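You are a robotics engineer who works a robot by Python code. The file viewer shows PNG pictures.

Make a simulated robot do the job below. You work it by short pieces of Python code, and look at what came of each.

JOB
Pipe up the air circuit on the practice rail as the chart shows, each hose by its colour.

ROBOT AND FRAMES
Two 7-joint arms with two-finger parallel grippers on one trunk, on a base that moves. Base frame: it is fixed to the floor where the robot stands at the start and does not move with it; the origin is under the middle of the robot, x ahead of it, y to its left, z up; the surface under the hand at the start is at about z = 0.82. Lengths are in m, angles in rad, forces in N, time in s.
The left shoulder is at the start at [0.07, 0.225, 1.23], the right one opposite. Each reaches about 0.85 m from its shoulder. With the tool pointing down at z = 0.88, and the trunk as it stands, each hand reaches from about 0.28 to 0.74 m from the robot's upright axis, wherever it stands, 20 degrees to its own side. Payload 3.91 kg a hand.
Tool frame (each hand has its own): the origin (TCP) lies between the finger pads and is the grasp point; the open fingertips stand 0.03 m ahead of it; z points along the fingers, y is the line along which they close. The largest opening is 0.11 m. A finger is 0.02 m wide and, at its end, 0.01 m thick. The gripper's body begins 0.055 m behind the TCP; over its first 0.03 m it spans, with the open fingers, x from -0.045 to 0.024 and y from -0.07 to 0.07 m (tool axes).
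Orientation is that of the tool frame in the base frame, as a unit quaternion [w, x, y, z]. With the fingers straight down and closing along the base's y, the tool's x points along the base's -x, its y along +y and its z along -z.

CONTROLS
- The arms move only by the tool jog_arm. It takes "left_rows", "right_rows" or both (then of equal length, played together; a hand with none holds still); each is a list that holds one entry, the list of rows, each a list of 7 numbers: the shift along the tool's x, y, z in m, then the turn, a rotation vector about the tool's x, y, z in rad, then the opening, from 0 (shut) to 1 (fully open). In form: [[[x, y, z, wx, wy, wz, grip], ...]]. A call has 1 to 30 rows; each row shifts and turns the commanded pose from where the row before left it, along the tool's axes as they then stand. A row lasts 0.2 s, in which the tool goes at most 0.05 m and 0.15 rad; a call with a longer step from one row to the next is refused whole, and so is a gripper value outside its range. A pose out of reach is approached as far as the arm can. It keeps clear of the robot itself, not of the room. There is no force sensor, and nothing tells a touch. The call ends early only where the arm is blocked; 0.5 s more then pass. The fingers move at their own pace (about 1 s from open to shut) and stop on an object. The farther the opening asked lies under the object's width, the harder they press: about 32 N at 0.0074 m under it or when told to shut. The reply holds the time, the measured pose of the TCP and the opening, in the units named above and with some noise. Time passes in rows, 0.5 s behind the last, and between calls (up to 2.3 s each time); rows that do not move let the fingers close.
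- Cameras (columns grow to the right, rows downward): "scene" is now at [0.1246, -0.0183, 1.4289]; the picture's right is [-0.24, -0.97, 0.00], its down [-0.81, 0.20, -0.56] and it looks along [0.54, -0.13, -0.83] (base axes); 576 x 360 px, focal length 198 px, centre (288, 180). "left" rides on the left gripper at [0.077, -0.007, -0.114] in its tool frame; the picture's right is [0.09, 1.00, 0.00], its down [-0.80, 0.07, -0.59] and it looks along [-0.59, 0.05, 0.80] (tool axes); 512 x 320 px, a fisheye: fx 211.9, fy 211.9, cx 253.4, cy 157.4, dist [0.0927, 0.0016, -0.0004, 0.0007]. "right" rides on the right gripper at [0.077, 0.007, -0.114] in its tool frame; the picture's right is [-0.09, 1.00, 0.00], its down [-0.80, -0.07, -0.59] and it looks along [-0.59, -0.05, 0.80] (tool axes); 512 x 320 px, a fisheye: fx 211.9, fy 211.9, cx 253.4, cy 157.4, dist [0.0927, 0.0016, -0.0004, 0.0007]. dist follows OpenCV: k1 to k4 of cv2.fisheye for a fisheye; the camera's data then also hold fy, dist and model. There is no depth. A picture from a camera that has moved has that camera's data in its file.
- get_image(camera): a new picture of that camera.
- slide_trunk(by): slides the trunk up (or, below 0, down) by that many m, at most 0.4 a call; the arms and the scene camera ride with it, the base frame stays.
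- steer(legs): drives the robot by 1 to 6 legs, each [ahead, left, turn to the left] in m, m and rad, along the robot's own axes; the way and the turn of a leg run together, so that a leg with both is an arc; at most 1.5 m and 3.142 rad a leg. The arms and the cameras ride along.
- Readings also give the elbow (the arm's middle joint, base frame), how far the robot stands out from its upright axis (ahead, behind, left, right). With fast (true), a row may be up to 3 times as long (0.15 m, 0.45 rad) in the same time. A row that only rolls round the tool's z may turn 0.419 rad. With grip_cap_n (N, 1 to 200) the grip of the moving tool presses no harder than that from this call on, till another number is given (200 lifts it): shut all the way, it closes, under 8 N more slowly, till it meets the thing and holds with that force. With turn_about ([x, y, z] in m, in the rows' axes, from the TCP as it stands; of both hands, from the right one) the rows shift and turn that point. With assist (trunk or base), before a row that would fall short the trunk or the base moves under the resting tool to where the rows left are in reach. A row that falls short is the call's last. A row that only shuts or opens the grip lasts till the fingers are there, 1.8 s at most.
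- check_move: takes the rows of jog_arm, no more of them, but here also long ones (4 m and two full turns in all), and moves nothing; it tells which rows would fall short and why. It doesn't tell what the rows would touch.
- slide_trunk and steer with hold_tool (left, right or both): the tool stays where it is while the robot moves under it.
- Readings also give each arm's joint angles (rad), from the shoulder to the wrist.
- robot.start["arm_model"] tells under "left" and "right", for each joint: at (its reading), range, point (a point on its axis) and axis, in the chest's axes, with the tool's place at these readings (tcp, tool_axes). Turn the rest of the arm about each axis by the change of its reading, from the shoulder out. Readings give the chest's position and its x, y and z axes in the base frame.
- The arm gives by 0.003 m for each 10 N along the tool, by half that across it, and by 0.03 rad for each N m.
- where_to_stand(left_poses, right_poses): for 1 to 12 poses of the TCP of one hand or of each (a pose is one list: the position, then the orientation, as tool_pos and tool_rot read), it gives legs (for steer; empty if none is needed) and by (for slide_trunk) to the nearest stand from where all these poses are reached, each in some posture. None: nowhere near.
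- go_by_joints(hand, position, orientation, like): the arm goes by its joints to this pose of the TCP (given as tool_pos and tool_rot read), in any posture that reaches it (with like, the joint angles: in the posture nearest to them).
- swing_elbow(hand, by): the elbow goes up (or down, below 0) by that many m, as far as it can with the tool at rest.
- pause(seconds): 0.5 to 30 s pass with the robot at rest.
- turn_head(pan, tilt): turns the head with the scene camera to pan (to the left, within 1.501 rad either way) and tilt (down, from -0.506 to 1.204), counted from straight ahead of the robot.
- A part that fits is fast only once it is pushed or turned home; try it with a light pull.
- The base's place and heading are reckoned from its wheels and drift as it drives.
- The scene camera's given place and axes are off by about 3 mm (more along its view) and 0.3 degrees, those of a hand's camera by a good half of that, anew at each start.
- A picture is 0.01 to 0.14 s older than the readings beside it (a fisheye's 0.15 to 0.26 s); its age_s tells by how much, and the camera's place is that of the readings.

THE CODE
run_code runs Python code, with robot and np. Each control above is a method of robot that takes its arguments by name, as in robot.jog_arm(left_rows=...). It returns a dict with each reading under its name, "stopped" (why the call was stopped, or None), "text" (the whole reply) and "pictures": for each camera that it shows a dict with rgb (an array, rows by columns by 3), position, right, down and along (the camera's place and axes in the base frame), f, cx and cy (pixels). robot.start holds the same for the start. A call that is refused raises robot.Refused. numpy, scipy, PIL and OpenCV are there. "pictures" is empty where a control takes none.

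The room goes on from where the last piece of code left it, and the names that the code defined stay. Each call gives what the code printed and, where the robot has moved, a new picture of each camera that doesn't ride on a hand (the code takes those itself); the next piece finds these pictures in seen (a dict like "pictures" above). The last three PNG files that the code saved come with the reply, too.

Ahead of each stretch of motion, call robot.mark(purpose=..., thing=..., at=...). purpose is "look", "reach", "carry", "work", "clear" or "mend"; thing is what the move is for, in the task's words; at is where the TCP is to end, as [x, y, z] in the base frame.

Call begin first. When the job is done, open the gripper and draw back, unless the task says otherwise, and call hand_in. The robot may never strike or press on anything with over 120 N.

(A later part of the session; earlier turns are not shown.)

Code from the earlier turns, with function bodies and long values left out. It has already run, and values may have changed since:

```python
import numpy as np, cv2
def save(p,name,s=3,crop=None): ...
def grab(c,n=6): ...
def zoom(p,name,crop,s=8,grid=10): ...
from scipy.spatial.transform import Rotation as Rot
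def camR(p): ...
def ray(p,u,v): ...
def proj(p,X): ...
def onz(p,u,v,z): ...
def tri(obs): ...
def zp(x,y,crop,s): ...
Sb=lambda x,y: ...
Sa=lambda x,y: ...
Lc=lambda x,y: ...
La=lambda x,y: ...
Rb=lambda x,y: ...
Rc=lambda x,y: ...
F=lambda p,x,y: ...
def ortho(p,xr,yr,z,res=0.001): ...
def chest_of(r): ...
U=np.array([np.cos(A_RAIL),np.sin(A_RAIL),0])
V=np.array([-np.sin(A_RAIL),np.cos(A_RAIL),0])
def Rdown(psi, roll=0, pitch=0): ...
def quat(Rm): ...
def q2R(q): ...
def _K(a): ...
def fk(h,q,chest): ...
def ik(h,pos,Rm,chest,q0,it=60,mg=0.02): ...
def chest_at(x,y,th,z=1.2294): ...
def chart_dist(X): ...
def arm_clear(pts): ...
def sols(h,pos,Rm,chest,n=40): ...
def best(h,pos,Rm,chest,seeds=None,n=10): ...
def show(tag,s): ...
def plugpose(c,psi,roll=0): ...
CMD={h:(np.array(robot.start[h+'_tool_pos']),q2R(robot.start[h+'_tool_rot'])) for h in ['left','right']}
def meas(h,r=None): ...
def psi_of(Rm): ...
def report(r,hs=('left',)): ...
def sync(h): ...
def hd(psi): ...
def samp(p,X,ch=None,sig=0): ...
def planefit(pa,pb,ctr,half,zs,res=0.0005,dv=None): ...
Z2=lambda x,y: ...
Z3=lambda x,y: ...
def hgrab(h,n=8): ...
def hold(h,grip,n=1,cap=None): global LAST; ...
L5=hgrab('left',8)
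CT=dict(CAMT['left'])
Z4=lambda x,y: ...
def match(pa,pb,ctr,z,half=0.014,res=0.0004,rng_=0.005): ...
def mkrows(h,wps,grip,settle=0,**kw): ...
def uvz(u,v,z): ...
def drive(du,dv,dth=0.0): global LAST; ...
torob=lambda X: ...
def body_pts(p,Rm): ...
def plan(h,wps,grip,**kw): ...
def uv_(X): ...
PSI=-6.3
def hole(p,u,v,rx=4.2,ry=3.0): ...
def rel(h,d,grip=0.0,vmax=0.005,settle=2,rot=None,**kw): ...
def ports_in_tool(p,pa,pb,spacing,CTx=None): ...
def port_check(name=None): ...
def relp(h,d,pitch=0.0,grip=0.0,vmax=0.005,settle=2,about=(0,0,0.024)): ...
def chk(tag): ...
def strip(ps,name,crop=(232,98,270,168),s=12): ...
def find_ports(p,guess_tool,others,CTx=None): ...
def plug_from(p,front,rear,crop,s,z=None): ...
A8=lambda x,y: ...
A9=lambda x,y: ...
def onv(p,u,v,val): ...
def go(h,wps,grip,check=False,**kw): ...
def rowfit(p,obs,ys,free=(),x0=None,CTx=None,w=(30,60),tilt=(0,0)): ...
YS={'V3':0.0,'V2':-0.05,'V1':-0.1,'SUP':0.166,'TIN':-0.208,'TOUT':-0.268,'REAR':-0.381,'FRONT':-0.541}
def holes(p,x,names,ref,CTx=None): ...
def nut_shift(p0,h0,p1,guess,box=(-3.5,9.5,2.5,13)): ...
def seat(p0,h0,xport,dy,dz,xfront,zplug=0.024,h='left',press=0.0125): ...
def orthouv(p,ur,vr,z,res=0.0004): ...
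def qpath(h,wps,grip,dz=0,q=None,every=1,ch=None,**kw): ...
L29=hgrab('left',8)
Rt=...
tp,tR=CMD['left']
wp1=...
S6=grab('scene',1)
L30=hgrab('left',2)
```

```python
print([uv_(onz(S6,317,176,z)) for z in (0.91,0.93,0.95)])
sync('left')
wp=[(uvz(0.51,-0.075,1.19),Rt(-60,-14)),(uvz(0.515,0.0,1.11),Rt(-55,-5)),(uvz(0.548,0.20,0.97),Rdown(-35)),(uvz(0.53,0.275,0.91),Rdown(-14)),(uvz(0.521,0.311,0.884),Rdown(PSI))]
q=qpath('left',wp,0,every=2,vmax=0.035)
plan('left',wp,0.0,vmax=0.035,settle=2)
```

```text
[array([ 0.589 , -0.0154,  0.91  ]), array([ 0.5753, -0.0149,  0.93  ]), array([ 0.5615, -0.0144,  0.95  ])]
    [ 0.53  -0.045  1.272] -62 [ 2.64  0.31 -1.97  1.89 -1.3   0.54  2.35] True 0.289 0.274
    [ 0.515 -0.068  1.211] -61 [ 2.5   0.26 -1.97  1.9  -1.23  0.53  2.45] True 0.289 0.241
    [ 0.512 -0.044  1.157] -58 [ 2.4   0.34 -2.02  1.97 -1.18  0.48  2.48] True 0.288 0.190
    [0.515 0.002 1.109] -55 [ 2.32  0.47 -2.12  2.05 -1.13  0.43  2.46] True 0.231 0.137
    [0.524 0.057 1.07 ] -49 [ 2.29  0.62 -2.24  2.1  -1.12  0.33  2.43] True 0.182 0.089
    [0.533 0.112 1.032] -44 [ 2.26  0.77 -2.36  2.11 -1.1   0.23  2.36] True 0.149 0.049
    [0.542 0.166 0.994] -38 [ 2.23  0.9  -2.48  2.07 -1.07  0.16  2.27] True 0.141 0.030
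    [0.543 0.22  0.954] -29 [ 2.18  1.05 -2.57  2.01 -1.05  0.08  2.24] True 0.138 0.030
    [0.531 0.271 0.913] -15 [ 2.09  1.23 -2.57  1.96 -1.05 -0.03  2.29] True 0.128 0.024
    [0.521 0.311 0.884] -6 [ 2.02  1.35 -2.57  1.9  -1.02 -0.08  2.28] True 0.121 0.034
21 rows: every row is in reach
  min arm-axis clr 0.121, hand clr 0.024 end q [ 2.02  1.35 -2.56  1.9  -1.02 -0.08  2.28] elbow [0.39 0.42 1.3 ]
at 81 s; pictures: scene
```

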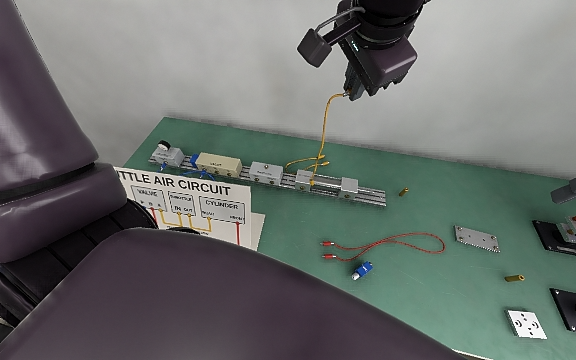

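```python
wp=[(uvz(0.495,-0.07,1.19),Rt(-60,-14)),(uvz(0.505,0.0,1.11),Rt(-55,-5)),(uvz(0.55,0.19,0.965),Rdown(-35)),(uvz(0.531,0.272,0.903),Rdown(-14)),(uvz(0.521,0.311,0.884),Rdown(PSI))]
plan('left',wp,0.0,vmax=0.035,settle=2)
go('left',wp,0.0,vmax=0.035,settle=2)
L31=hgrab('left',12); save(L31,'a.png',3); zoom(L31,'b.png',(228,135,272,180),22,5)
```

```text
21 rows: every row is in reach
  min arm-axis clr 0.121, hand clr 0.025 end q [ 2.02  1.35 -2.56  1.9  -1.02 -0.08  2.28] elbow [0.39 0.42 1.3 ]
t 88.3 stopped None base [0.0768, -0.0117, -0.35] chest z 1.2796
left pos [0.5534 0.246  0.8843] uv [0.5204 0.3098] psi -6.5 z [-0.006 -0.004 -1.   ] gap 0.0109 q [1.758, 1.422, -2.227, 1.904, -1.112, -0.12, 2.244] elbow [0.3734, 0.4345, 1.2801] chart clr 0.117
   err mm [-0.8 -1.1  0.3] deg [-0.21  0.36 -0.24]
at 88 s; pictures: scene, a.png, b.png
```

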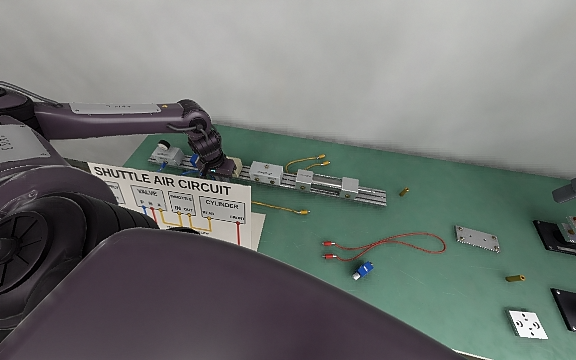

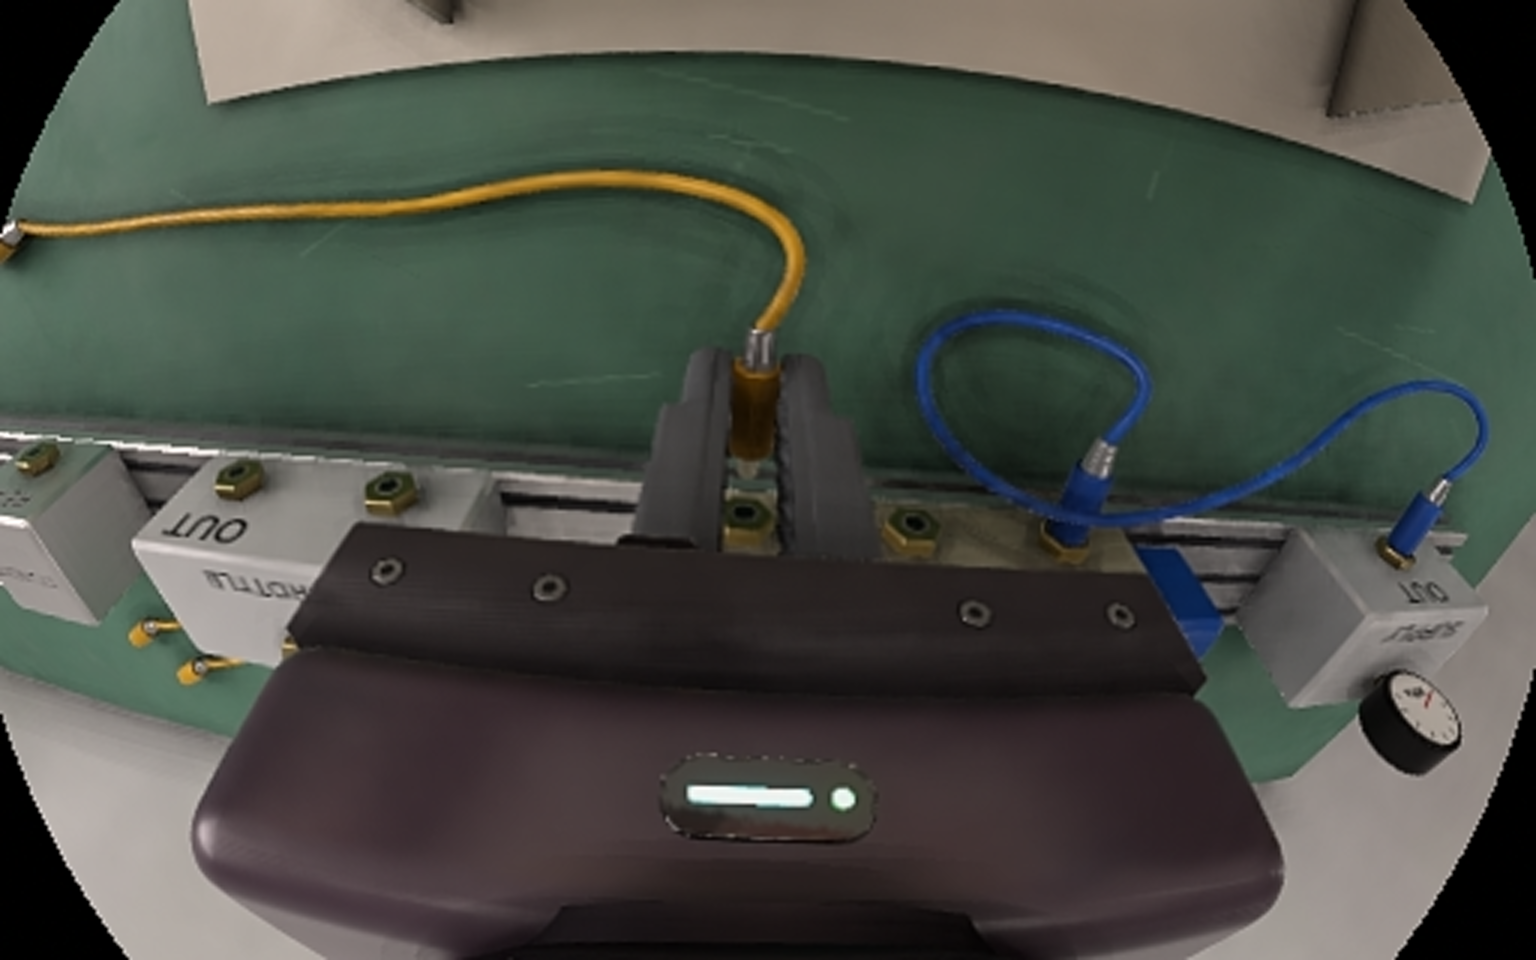

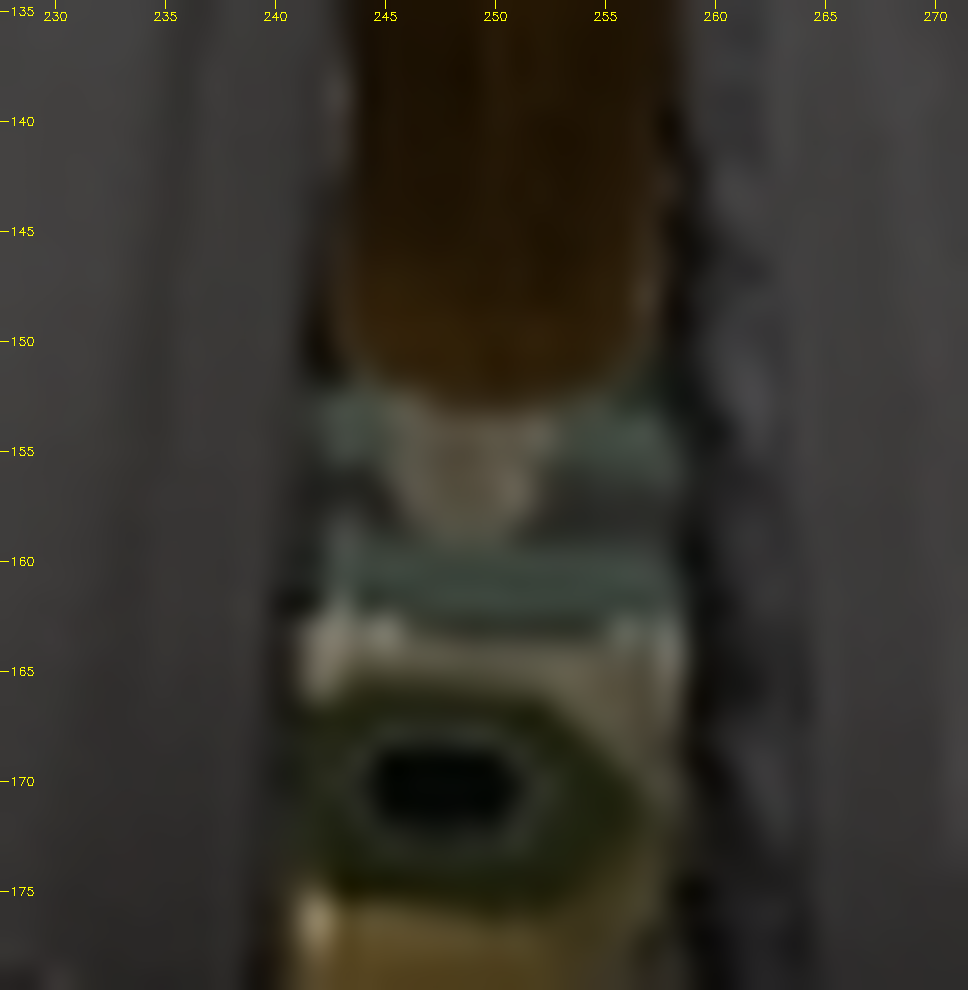

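```python
YS.update({'SUP':0.1648,'TIN':-0.2085,'TOUT':-0.2685})
o=holes(L31,[-0.0385,0.0,0.024],['V1','V2','TIN','TOUT','REAR'],'V1'); print(o)
x,e=rowfit(L31,o,YS,free=('TOUT','REAR'),w=(3,3)); print(x,e)
xfront=onz(CT,249.5,153.3,0.018)[0]; print('front',xfront)
YS['TOUT']=x[5]; YS['REAR']=x[6]
h0=o['V1']; sync('left')
robot.mark(purpose='work',thing='left yellow hose into valve A',at=[float(x_) for x_ in uvz(0.543,0.311,0.884)])
gap=xfront-0.0095-x[0]; print('gap',gap)
rel('left',[-(gap-0.0035),x[1],x[2]-0.024],vmax=0.005,rot=[0,0,-x[3]*0.7])
L32=port_check('b.png'); h1,s=nut_shift(L31,h0,L32,proj(CT,[xfront-0.013,0,0.024]),box=(-3.5,9.5,2.5,10)); print(h1,s,onz(CT,*h1,0.024))
o2=holes(L32,[xfront-0.013,0,0.024],['V2','TIN','TOUT'],'V1'); x2,e=rowfit(L32,{'V1':h1,**o2},YS,w=(3,3)); print(x2,e)
```

```text
{'V1': array([247.5611, 170.2912]), 'V2': array([304.5554, 173.941 ]), 'TIN': array([128.869 , 161.4907]), 'TOUT': array([ 78.4213, 156.8519]), 'REAR': array([ 10.9267, 150.3245])}
[-0.0384  0.0001  0.0248  0.0075 -0.0076 -0.268  -0.383 ] [-0.    0.06 -0.   -0.01  0.01 -0.12 -0.01  0.07 -0.    0.01  0.02 -0.02]
front -0.015621392969751943
gap 0.013294476522203509
t 89.3 stopped None base [0.0768, -0.0117, -0.35] chest z 1.2796
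left pos [0.5626 0.2463 0.8841] uv [0.5295 0.3112] psi -6.1 z [-0.006 -0.002 -1.   ] gap 0.0109 q [1.747, 1.393, -2.222, 1.869, -1.103, -0.101, 2.251] elbow [0.3815, 0.4284, 1.28] chart clr 0.126
   err mm [-0.5  1.3  0.7] deg [ 0.11 -0.01  0.16]
[244.882  160.8022] 0.70331687 [-0.0277 -0.0029  0.024 ]
[-0.0264 -0.0017  0.0213  0.0272 -0.0423] [ 1.44  0.88 -0.79 -0.63 -1.73 -0.25  1.08 -0.04  0.08 -0.13]
at 89 s; pictures: scene, b.png
```

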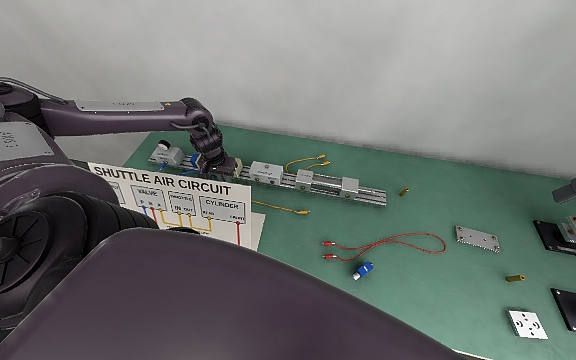

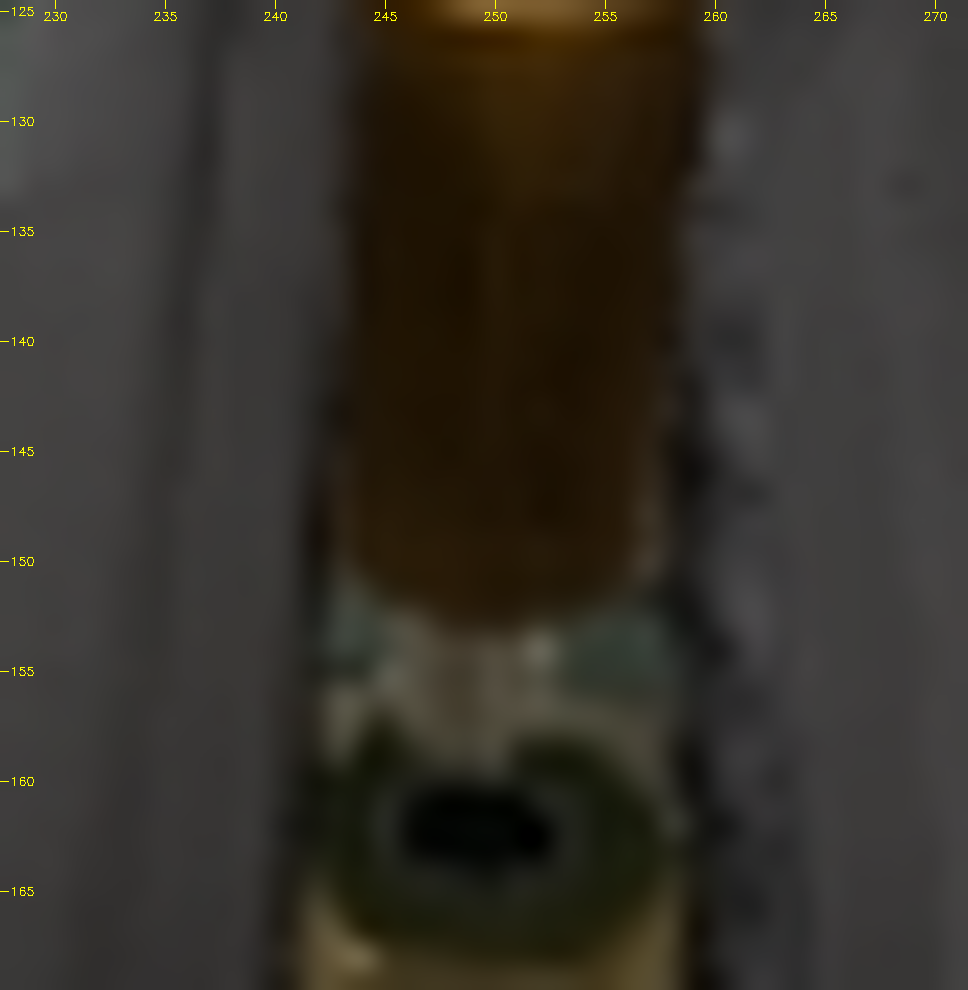

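```python
o2=holes(L32,[-0.0295,0.001,0.024],['V1','V2','TIN','TOUT'],'V1'); x2,e=rowfit(L32,o2,YS,w=(3,3)); print(o2,x2,e)
def by_row(ref,names,CTx=None):
    def loc(p,xg):
        g=np.array([xg,0,0.024]); bestr=None
        for dx in (0,-0.003,0.003):
            o=holes(p,g+[dx,0,0],names,ref,CTx); d0=YS[names[0]]-YS[ref]
            x,e=rowfit(p,o,YS,x0=[xg,d0,0.024],w=(6,6),CTx=CTx); sc=np.abs(e).max()+20*abs(x[3])+20*abs(x[4])
            if bestr is None or sc<bestr[0]: bestr=(sc,x[:3]-d0*np.array([x[3],1,x[4]]),x[3:5],np.abs(e).max())
        print('    fit',bestr[1],bestr[2],'res %.2f'%bestr[3]); return bestr[1]
    return loc
def seat(loc,xport,dy,dz,xfront,h='left',press=0.0125):
    gap=(xfront-0.0095)-xport; p,Rm=CMD[h]; d1=gap+0.0075
    go(h,[(p+Rm@np.array([-min(0.0015,gap/2),dy,dz]),Rm),(p+Rm@np.array([-d1,dy,dz]),Rm)],0.0,vmax=0.0035,ease=False,settle=1)
    a=hgrab(h,10); x1=loc(a,xfront-0.0065); depth=x1[0]-(xfront-0.0095); print('ENTER depth %.1f mm'%(depth*1000))
    if depth<0.002: strip([a],'a.png'); return False,[a]
    relp(h,[-(0.0095+press-0.0075),0,0],pitch=-1.2,vmax=0.005,settle=1)
    b=hgrab(h,10); x2=loc(b,xfront); print('PRESS gap %.1f mm'%((xfront-x2[0])*1000))
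    if x2[0]<xfront-0.0015: strip([a,b],'a.png'); return False,[a,b]
    relp(h,[press+0.002,0,0],pitch=1.2,vmax=0.008,settle=1)
    c=hgrab(h,10); x3=loc(c,xfront); print('PULL gap %.1f mm'%((xfront-x3[0])*1000))
    strip([a,b,c],'a.png'); return True,[a,b,c]
loc=by_row('V1',['V2','TIN','TOUT']); xp=loc(L32,-0.029)
ok,pics=seat(loc,x2[0],x2[1],x2[2]-0.024,xfront)
```

```text
{'V1': array([249.2471, 162.1607]), 'V2': array([308.1377, 166.7311]), 'TIN': array([126.2631, 152.5484]), 'TOUT': array([ 74.2428, 148.3127])} [-0.0289  0.0009  0.0239 -0.0024 -0.0065] [ 0.07  0.13 -0.04 -0.11 -0.09  0.05  0.06 -0.07 -0.01 -0.02]
    fit [-0.029  0.001  0.024] [-0.0041 -0.0049] res 0.08
t 90.5 stopped None base [0.0767, -0.0117, -0.35] chest z 1.2791
left pos [0.5722 0.2455 0.8833] uv [0.5391 0.3115] psi -6.1 z [-0.018 -0.001 -1.   ] gap 0.0109 q [1.74, 1.36, -2.215, 1.827, -1.107, -0.07, 2.246] elbow [0.3894, 0.4205, 1.2821] chart clr 0.135
   err mm [-2.2  0.9 -0.1] deg [0.15 0.68 0.16]
    fit [-0.0208 -0.0002  0.0231] [ 0.     -0.0123] res 0.18
ENTER depth 4.3 mm
t 91.3 stopped None base [0.0769, -0.0125, -0.346] chest z 1.2789
left pos [0.5769 0.245  0.8847] uv [0.5438 0.3116] psi -6.1 z [-0.014  0.003 -1.   ] gap 0.0109 q [1.726, 1.33, -2.208, 1.792, -1.101, -0.058, 2.244] elbow [0.396, 0.4163, 1.2808] chart clr 0.137
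   err mm [-11.4   1.9   1.4] deg [0.5  1.63 0.16]
    fit [-0.0148 -0.0002  0.0233] [ 0.003  -0.0019] res 0.07
PRESS gap -0.9 mm
t 92.0 stopped None base [0.0787, -0.0117, -0.346] chest z 1.2792
left pos [0.5767 0.2452 0.8846] uv [0.5436 0.3118] psi -6.2 z [-0.006  0.    -1.   ] gap 0.0109 q [1.73, 1.36, -2.199, 1.826, -1.105, -0.082, 2.244] elbow [0.3918, 0.4226, 1.2788] chart clr 0.136
   err mm [2.3 0.6 1.5] deg [ 0.23 -0.01  0.05]
    fit [-0.0152  0.0001  0.0239] [-0.004  -0.0008] res 0.11
PULL gap -0.5 mm
at 92 s; pictures: scene, a.png
```

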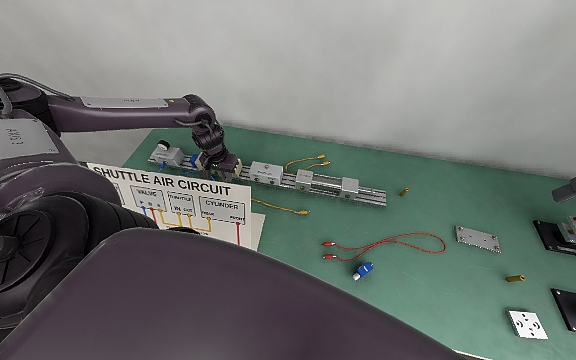

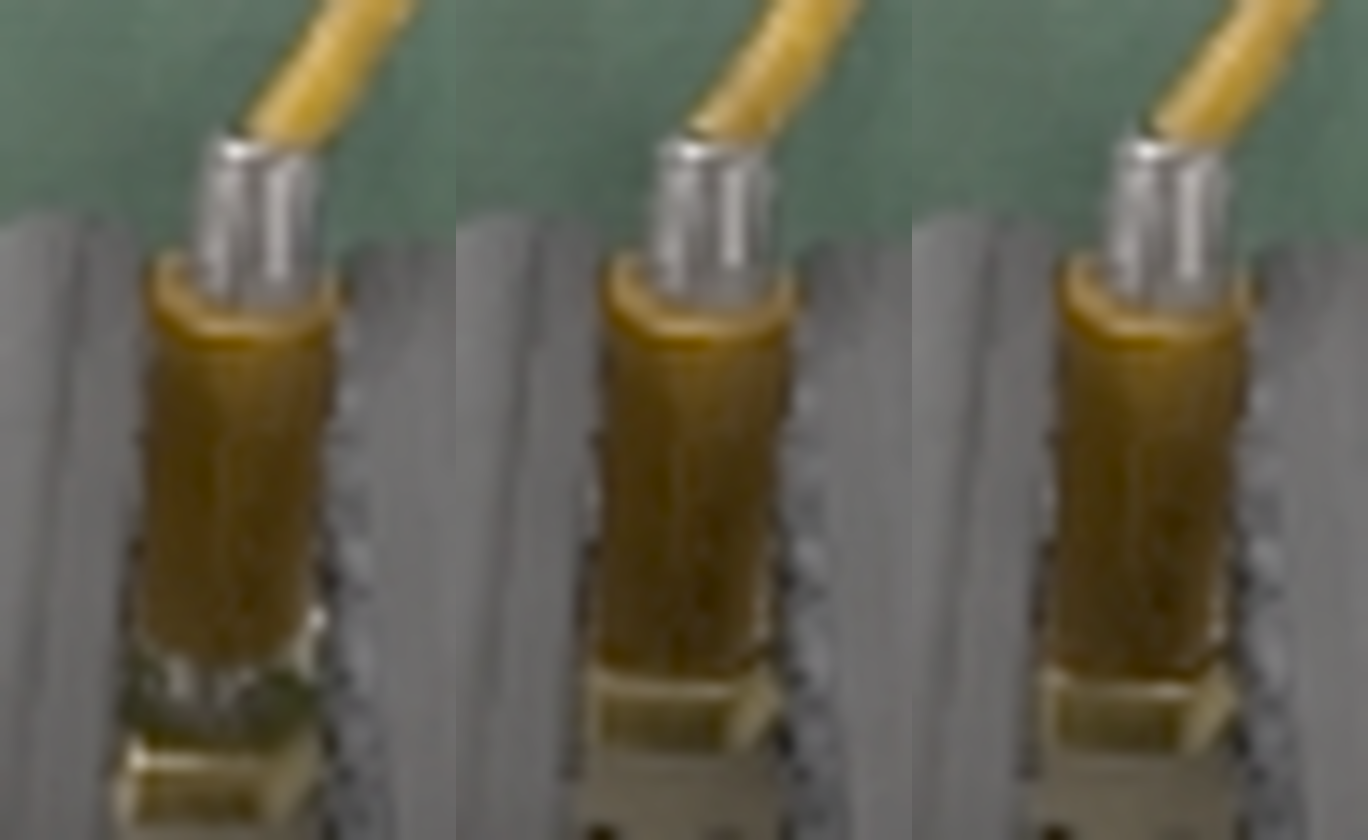

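```python
robot.mark(purpose='clear',thing='left yellow hose in valve A',at=[float(x) for x in uvz(0.543,0.30,0.915)])
hold('left',0.028)
L33=hgrab('left',6); zoom(L33,'c.png',(215,95,295,175),13)
S7=grab('scene',3); zoom(S7,'b.png',(245,170,345,240),12)
```

```text
t 92.8 stopped None base [0.0782, -0.0117, -0.344] chest z 1.279
left pos [0.5746 0.247  0.8847] uv [0.5413 0.3133] psi -6.2 z [-0.004  0.    -1.   ] gap 0.0279 q [1.731, 1.365, -2.199, 1.827, -1.108, -0.08, 2.241] elbow [0.3879, 0.4212, 1.2819] chart clr 0.135
at 93 s; pictures: scene, c.png, b.png
```

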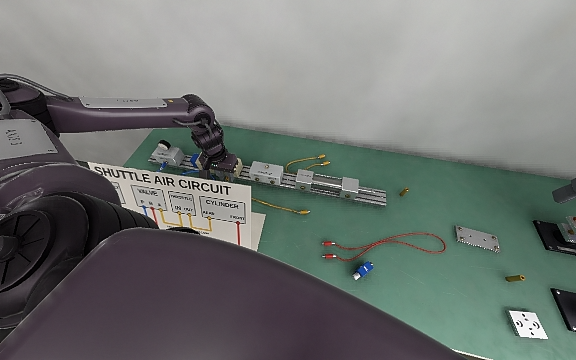

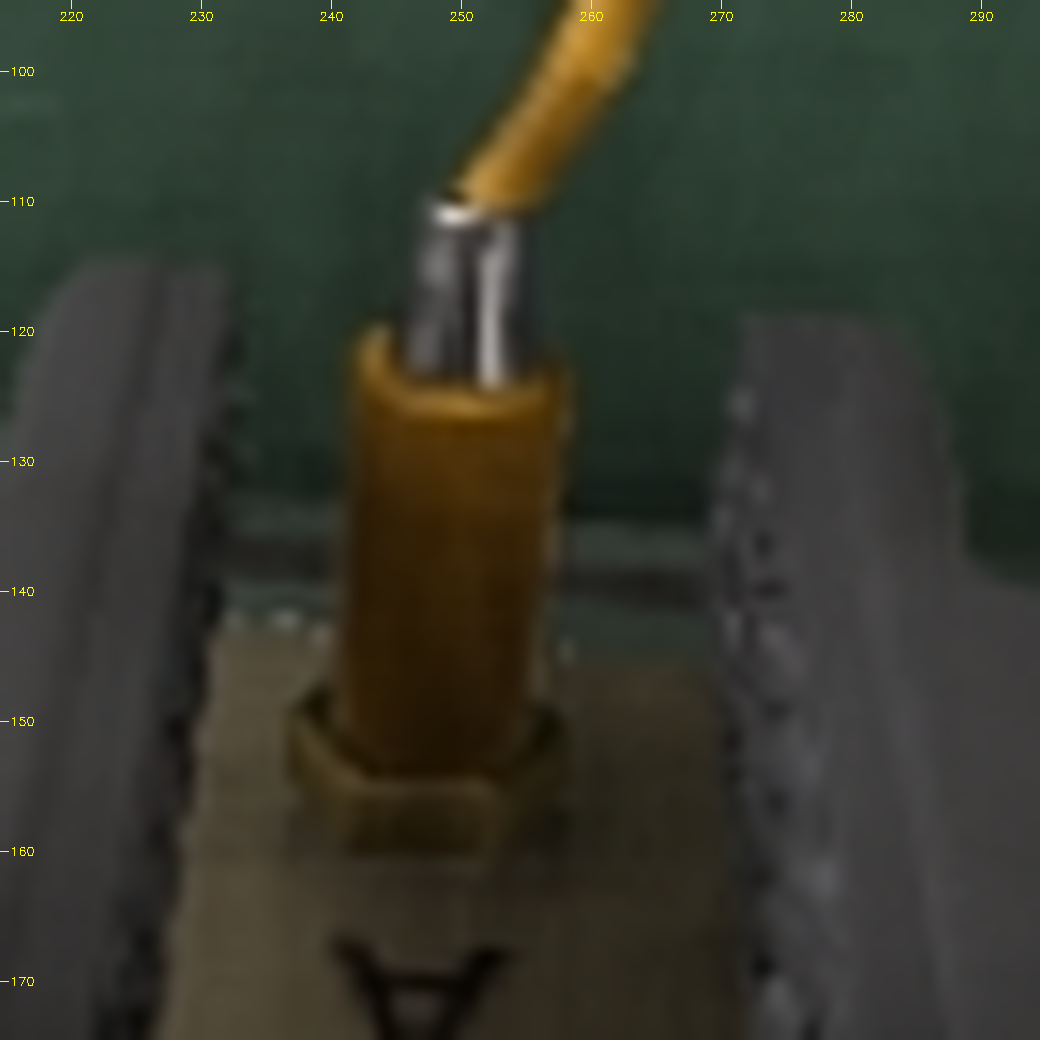

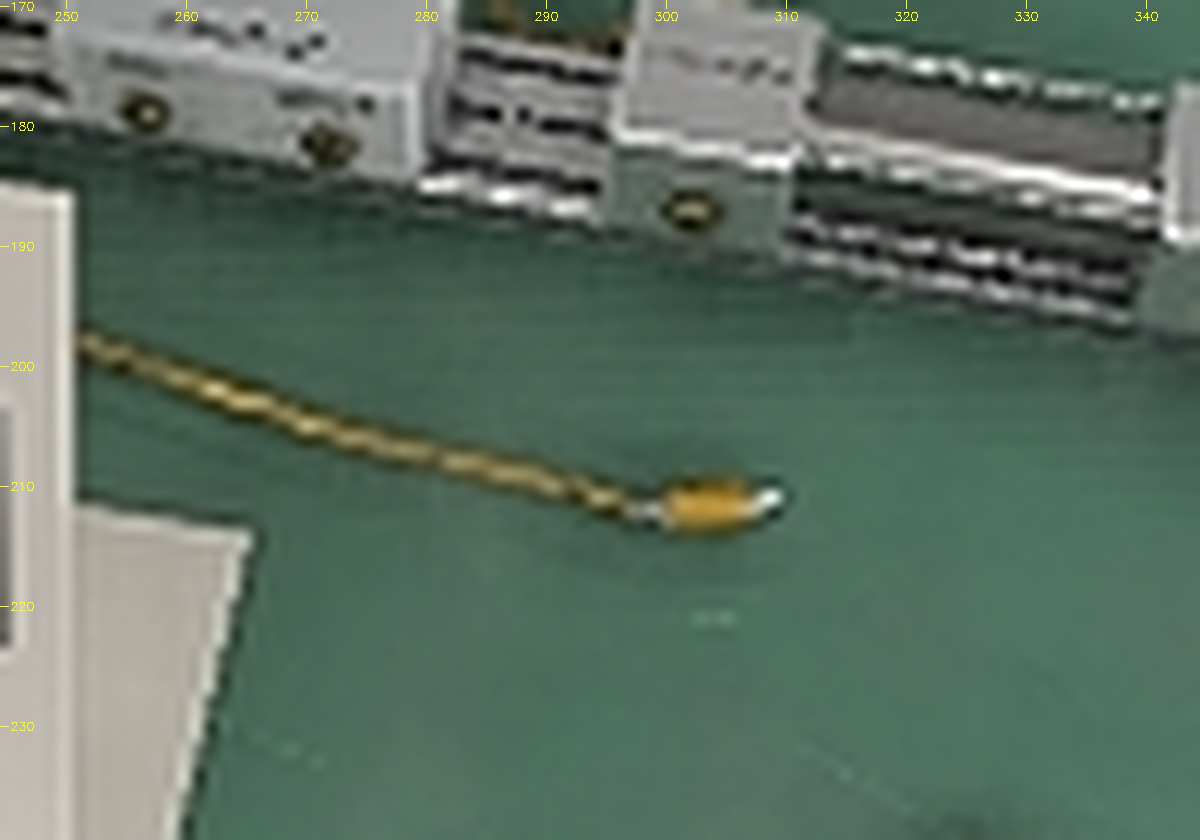

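```python
pts=[onz(S7,*zp(x_,y_,(245,170),12),0.826) for x_,y_ in [(710,505),(780,495),(628,512)]]
ps=np.degrees(np.arctan2(*(pts[1]-pts[2])[[1,0]])); c=pts[0]+0.003*U+0.003*V; print(uv_(c),ps)
sync('left'); tp,tR=CMD['left']
cu,cv,_=uv_(c)
wp=[(tp+[0,0,0.028],tR),(uvz(0.538,0.26,0.922),Rdown(-20)),(uvz(0.525,0.11,0.905),Rdown(-62)),(uvz(cu,cv+0.002,0.878),Rdown(ps))]
q=qpath('left',wp,0.03,every=1)
plan('left',wp,0.03,settle=2)
```

```text
[0.4878 0.0113 0.826 ] -77.16045082259504
    [0.541 0.313 0.904] -6 [ 1.77  1.38 -2.18  1.85 -1.17 -0.07  2.25] True 0.141 0.042
    [0.54  0.291 0.917] -12 [ 1.79  1.35 -2.16  1.9  -1.2  -0.07  2.23] True 0.139 0.032
    [0.538 0.262 0.922] -19 [ 1.79  1.29 -2.16  1.94 -1.2  -0.07  2.2 ] True 0.135 0.026
    [0.536 0.236 0.919] -27 [ 1.78  1.21 -2.16  1.96 -1.18 -0.08  2.16] True 0.132 0.024
    [0.534 0.21  0.916] -34 [ 1.76  1.14 -2.15  1.97 -1.16 -0.08  2.11] True 0.128 0.024
    [0.531 0.183 0.913] -41 [ 1.75  1.05 -2.15  1.97 -1.15 -0.08  2.07] True 0.124 0.026
    [0.529 0.157 0.91 ] -49 [ 1.73  0.97 -2.14  1.97 -1.13 -0.08  2.02] True 0.121 0.029
    [0.527 0.131 0.907] -56 [ 1.72  0.88 -2.13  1.95 -1.12 -0.08  1.96] True 0.118 0.034
    [0.522 0.103 0.903] -63 [ 1.7   0.79 -2.12  1.94 -1.11 -0.08  1.92] True 0.118 0.038
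    [0.508 0.067 0.893] -69 [ 1.66  0.67 -2.11  1.92 -1.09 -0.09  1.92] True 0.122 0.036
    [0.495 0.031 0.883] -74 [ 1.62  0.55 -2.1   1.89 -1.08 -0.11  1.91] True 0.137 0.042
    [0.488 0.013 0.878] -77 [ 1.61  0.49 -2.09  1.87 -1.08 -0.11  1.91] True 0.141 0.051
14 rows: every row is in reach
  min arm-axis clr 0.118, hand clr 0.024 end q [ 1.61  0.49 -2.09  1.87 -1.08 -0.11  1.91] elbow [0.52 0.2  1.28]
at 93 s; pictures: scene
```

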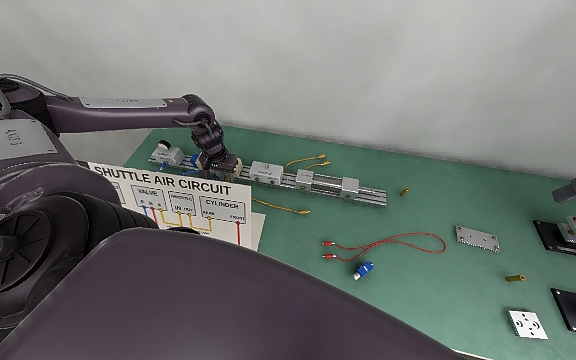

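```python
robot.mark(purpose='reach',thing='free end of the left yellow hose',at=[float(c[0]),float(c[1]),0.85])
go('left',wp,0.03,settle=2)
L34=hgrab('left',8); save(L34,'a.png',2); zoom(L34,'b.png',(215,80,295,160),13)
```

```text
t 96.6 stopped None base [0.0783, -0.0117, -0.344] chest z 1.2815
left pos [ 0.4895 -0.047   0.8782] uv [0.4916 0.0113] psi -76.8 z [-0.001 -0.002 -1.   ] gap 0.0296 q [1.567, 0.515, -2.049, 1.864, -1.105, -0.138, 1.892] elbow [0.517, 0.2102, 1.2722] chart clr 0.141
   err mm [ 3.6 -2.5  0.2] deg [-0.09  0.07  0.4 ]
at 97 s; pictures: scene, a.png, b.png
```

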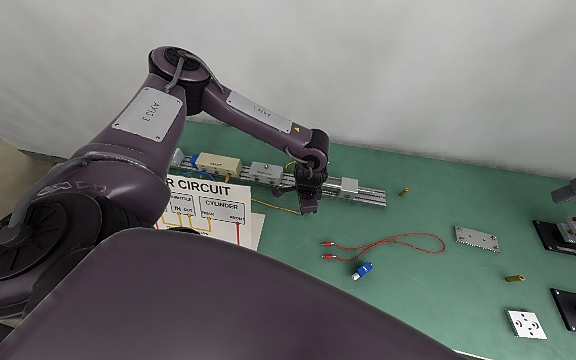

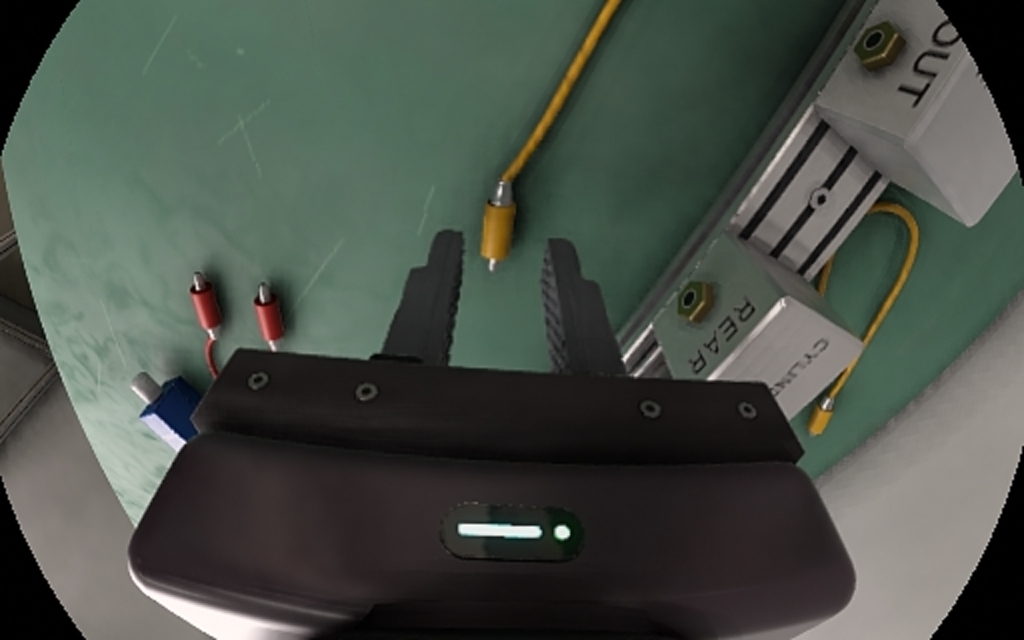

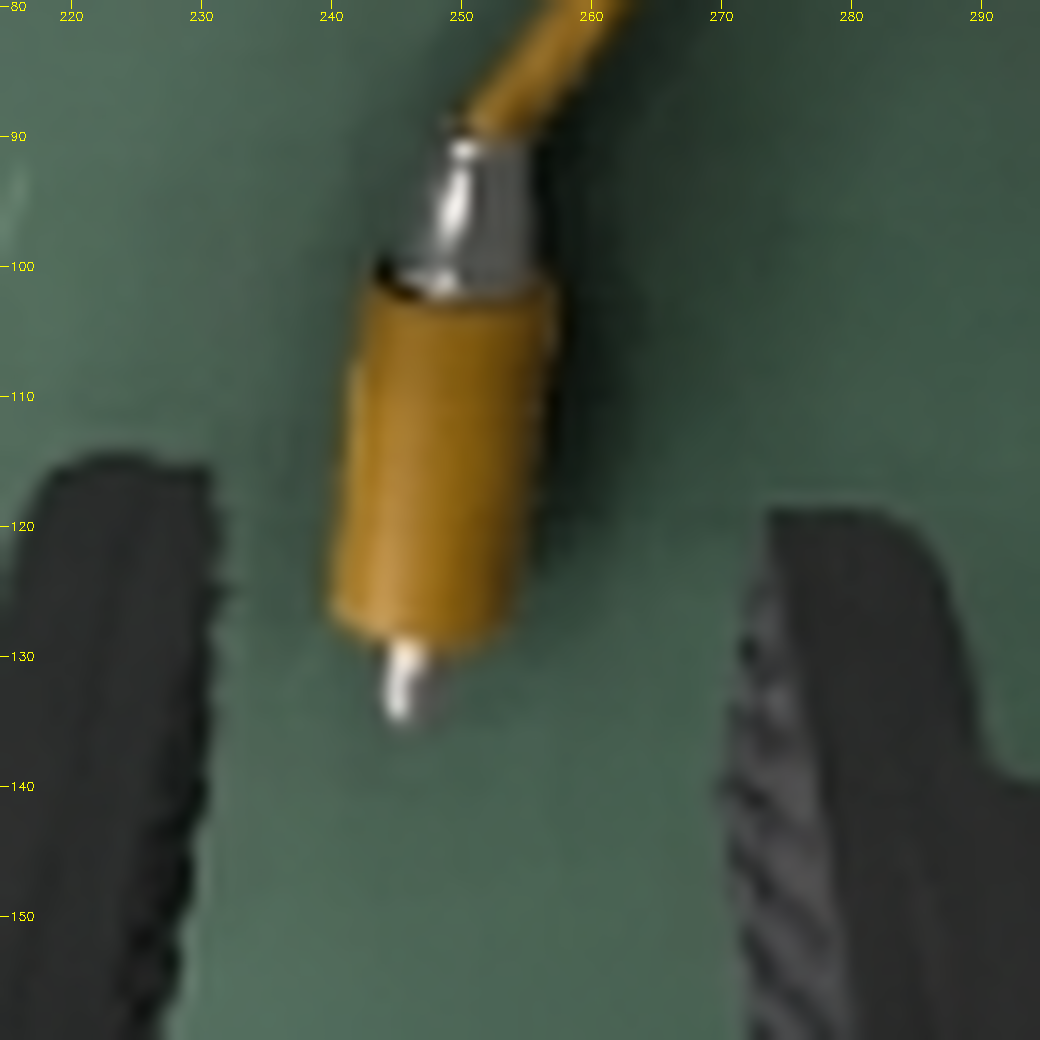

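```python
c,ps=plug_from(L34,(421,652),(462,308),(215,80),13)
sync('left')
g=c-0.0015*hd(ps)
go('left',[([g[0],g[1],0.864],Rdown(ps)),([g[0],g[1],0.8488],Rdown(ps))],0.03,vmax=0.012,ease=False)
hold('left',0.0)
L35=hgrab('left',8); strip([L5,L29,L35],'a.png',s=12)
tp,tR=meas('left')
wp=[(tp+[0,0,0.025],tR),(uvz(0.522,0.08,0.895),Rdown(-55)),(uvz(0.526,0.17,0.89),Rdown(-16)),(uvz(0.5245,0.203,0.884),Rdown(PSI))]
q=qpath('left',wp,0.0,every=1,start=(tp,tR))
```

```text
front [0.4903 0.0022 0.832 ] len 0.0242 psi -78.6 in tool [ 0.0041 -0.0039  0.0462]
t 97.5 stopped None base [0.0783, -0.0117, -0.344] chest z 1.2807
left pos [ 0.4818 -0.0428  0.8502] uv [0.4835 0.0145] psi -78.8 z [ 0.003  0.    -1.   ] gap 0.0295 q [1.536, 0.49, -2.107, 1.836, -1.04, -0.173, 1.847] elbow [0.5166, 0.2026, 1.2593] chart clr 0.123
   err mm [-2.6 -0.3  1.4] deg [ 0.02 -0.16 -0.22]
t 98.5 stopped None base [0.0783, -0.0117, -0.344] chest z 1.2806
left pos [ 0.4827 -0.0424  0.8499] uv [0.4843 0.0151] psi -79.0 z [ 0.  0. -1.] gap 0.0108 q [1.536, 0.49, -2.107, 1.833, -1.04, -0.169, 1.843] elbow [0.5166, 0.2026, 1.2593] chart clr 0.123
    [0.484 0.015 0.869] -79 [ 1.57  0.5  -2.09  1.86 -1.07 -0.14  1.86] True 0.134 0.052
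    [0.494 0.031 0.88 ] -73 [ 1.59  0.56 -2.08  1.88 -1.09 -0.13  1.92] True 0.137 0.042
    [0.505 0.05  0.886] -66 [ 1.6   0.63 -2.07  1.89 -1.1  -0.12  1.98] True 0.130 0.036
    [0.516 0.069 0.892] -59 [ 1.62  0.69 -2.07  1.89 -1.12 -0.11  2.05] True 0.127 0.033
    [0.522 0.087 0.895] -52 [ 1.62  0.75 -2.06  1.89 -1.12 -0.1   2.12] True 0.124 0.031
    [0.523 0.103 0.894] -45 [ 1.62  0.81 -2.06  1.91 -1.13 -0.11  2.2 ] True 0.119 0.027
    [0.524 0.119 0.893] -38 [ 1.62  0.86 -2.06  1.92 -1.13 -0.12  2.28] True 0.116 0.025
    [0.524 0.136 0.892] -31 [ 1.61  0.91 -2.07  1.93 -1.13 -0.13  2.35] True 0.115 0.024
    [0.525 0.152 0.891] -24 [ 1.61  0.96 -2.07  1.93 -1.13 -0.14  2.43] True 0.117 0.024
    [0.526 0.168 0.89 ] -17 [ 1.61  1.02 -2.07  1.94 -1.13 -0.14  2.5 ] True 0.118 0.026
    [0.525 0.191 0.886] -10 [ 1.6   1.09 -2.07  1.94 -1.12 -0.15  2.56] True 0.119 0.030
    [0.524 0.203 0.884] -6 [ 1.6   1.12 -2.08  1.94 -1.11 -0.15  2.58] True 0.119 0.032
at 99 s; pictures: scene, a.png
```

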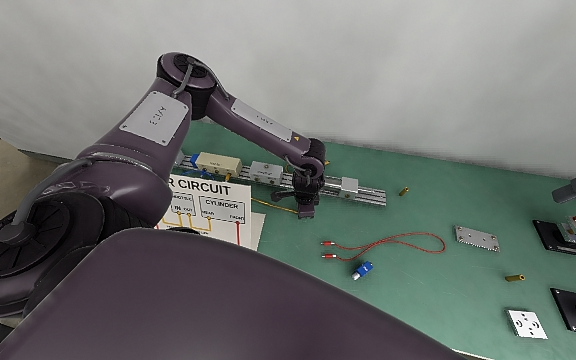

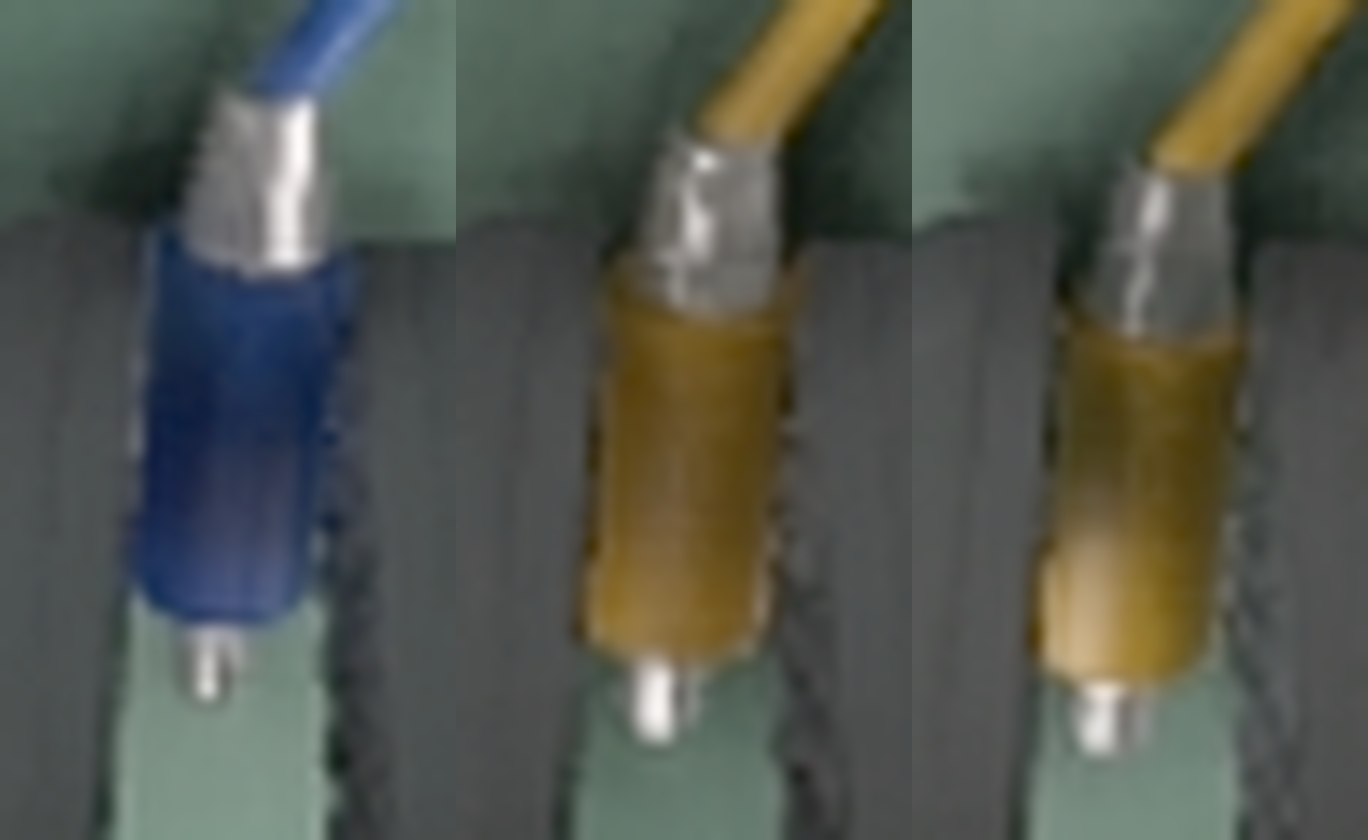

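```python
robot.mark(purpose='carry',thing='left yellow hose to throttle IN',at=[float(x) for x in uvz(0.523,0.203,0.884)])
wp=[(tp+[0,0,0.025],tR),(uvz(0.522,0.08,0.893),Rdown(-55)),(uvz(0.525,0.17,0.888),Rdown(-16)),(uvz(0.523,0.203,0.884),Rdown(PSI))]
go('left',wp,0.0,settle=2)
L36=hgrab('left',12); save(L36,'a.png',3); zoom(L36,'b.png',(228,135,272,180),22,5)
```

```text
t 101.5 stopped None base [0.0783, -0.0117, -0.344] chest z 1.278
left pos [0.5421 0.1397 0.8838] uv [0.5217 0.2029] psi -6.3 z [ 0.002 -0.    -1.   ] gap 0.0108 q [1.602, 1.145, -2.075, 1.967, -1.119, -0.171, 2.587] elbow [0.44, 0.3793, 1.2751] chart clr 0.112
   err mm [-1.3  0.1 -0.2] deg [-0.01 -0.11 -0.01]
at 102 s; pictures: scene, a.png, b.png
```

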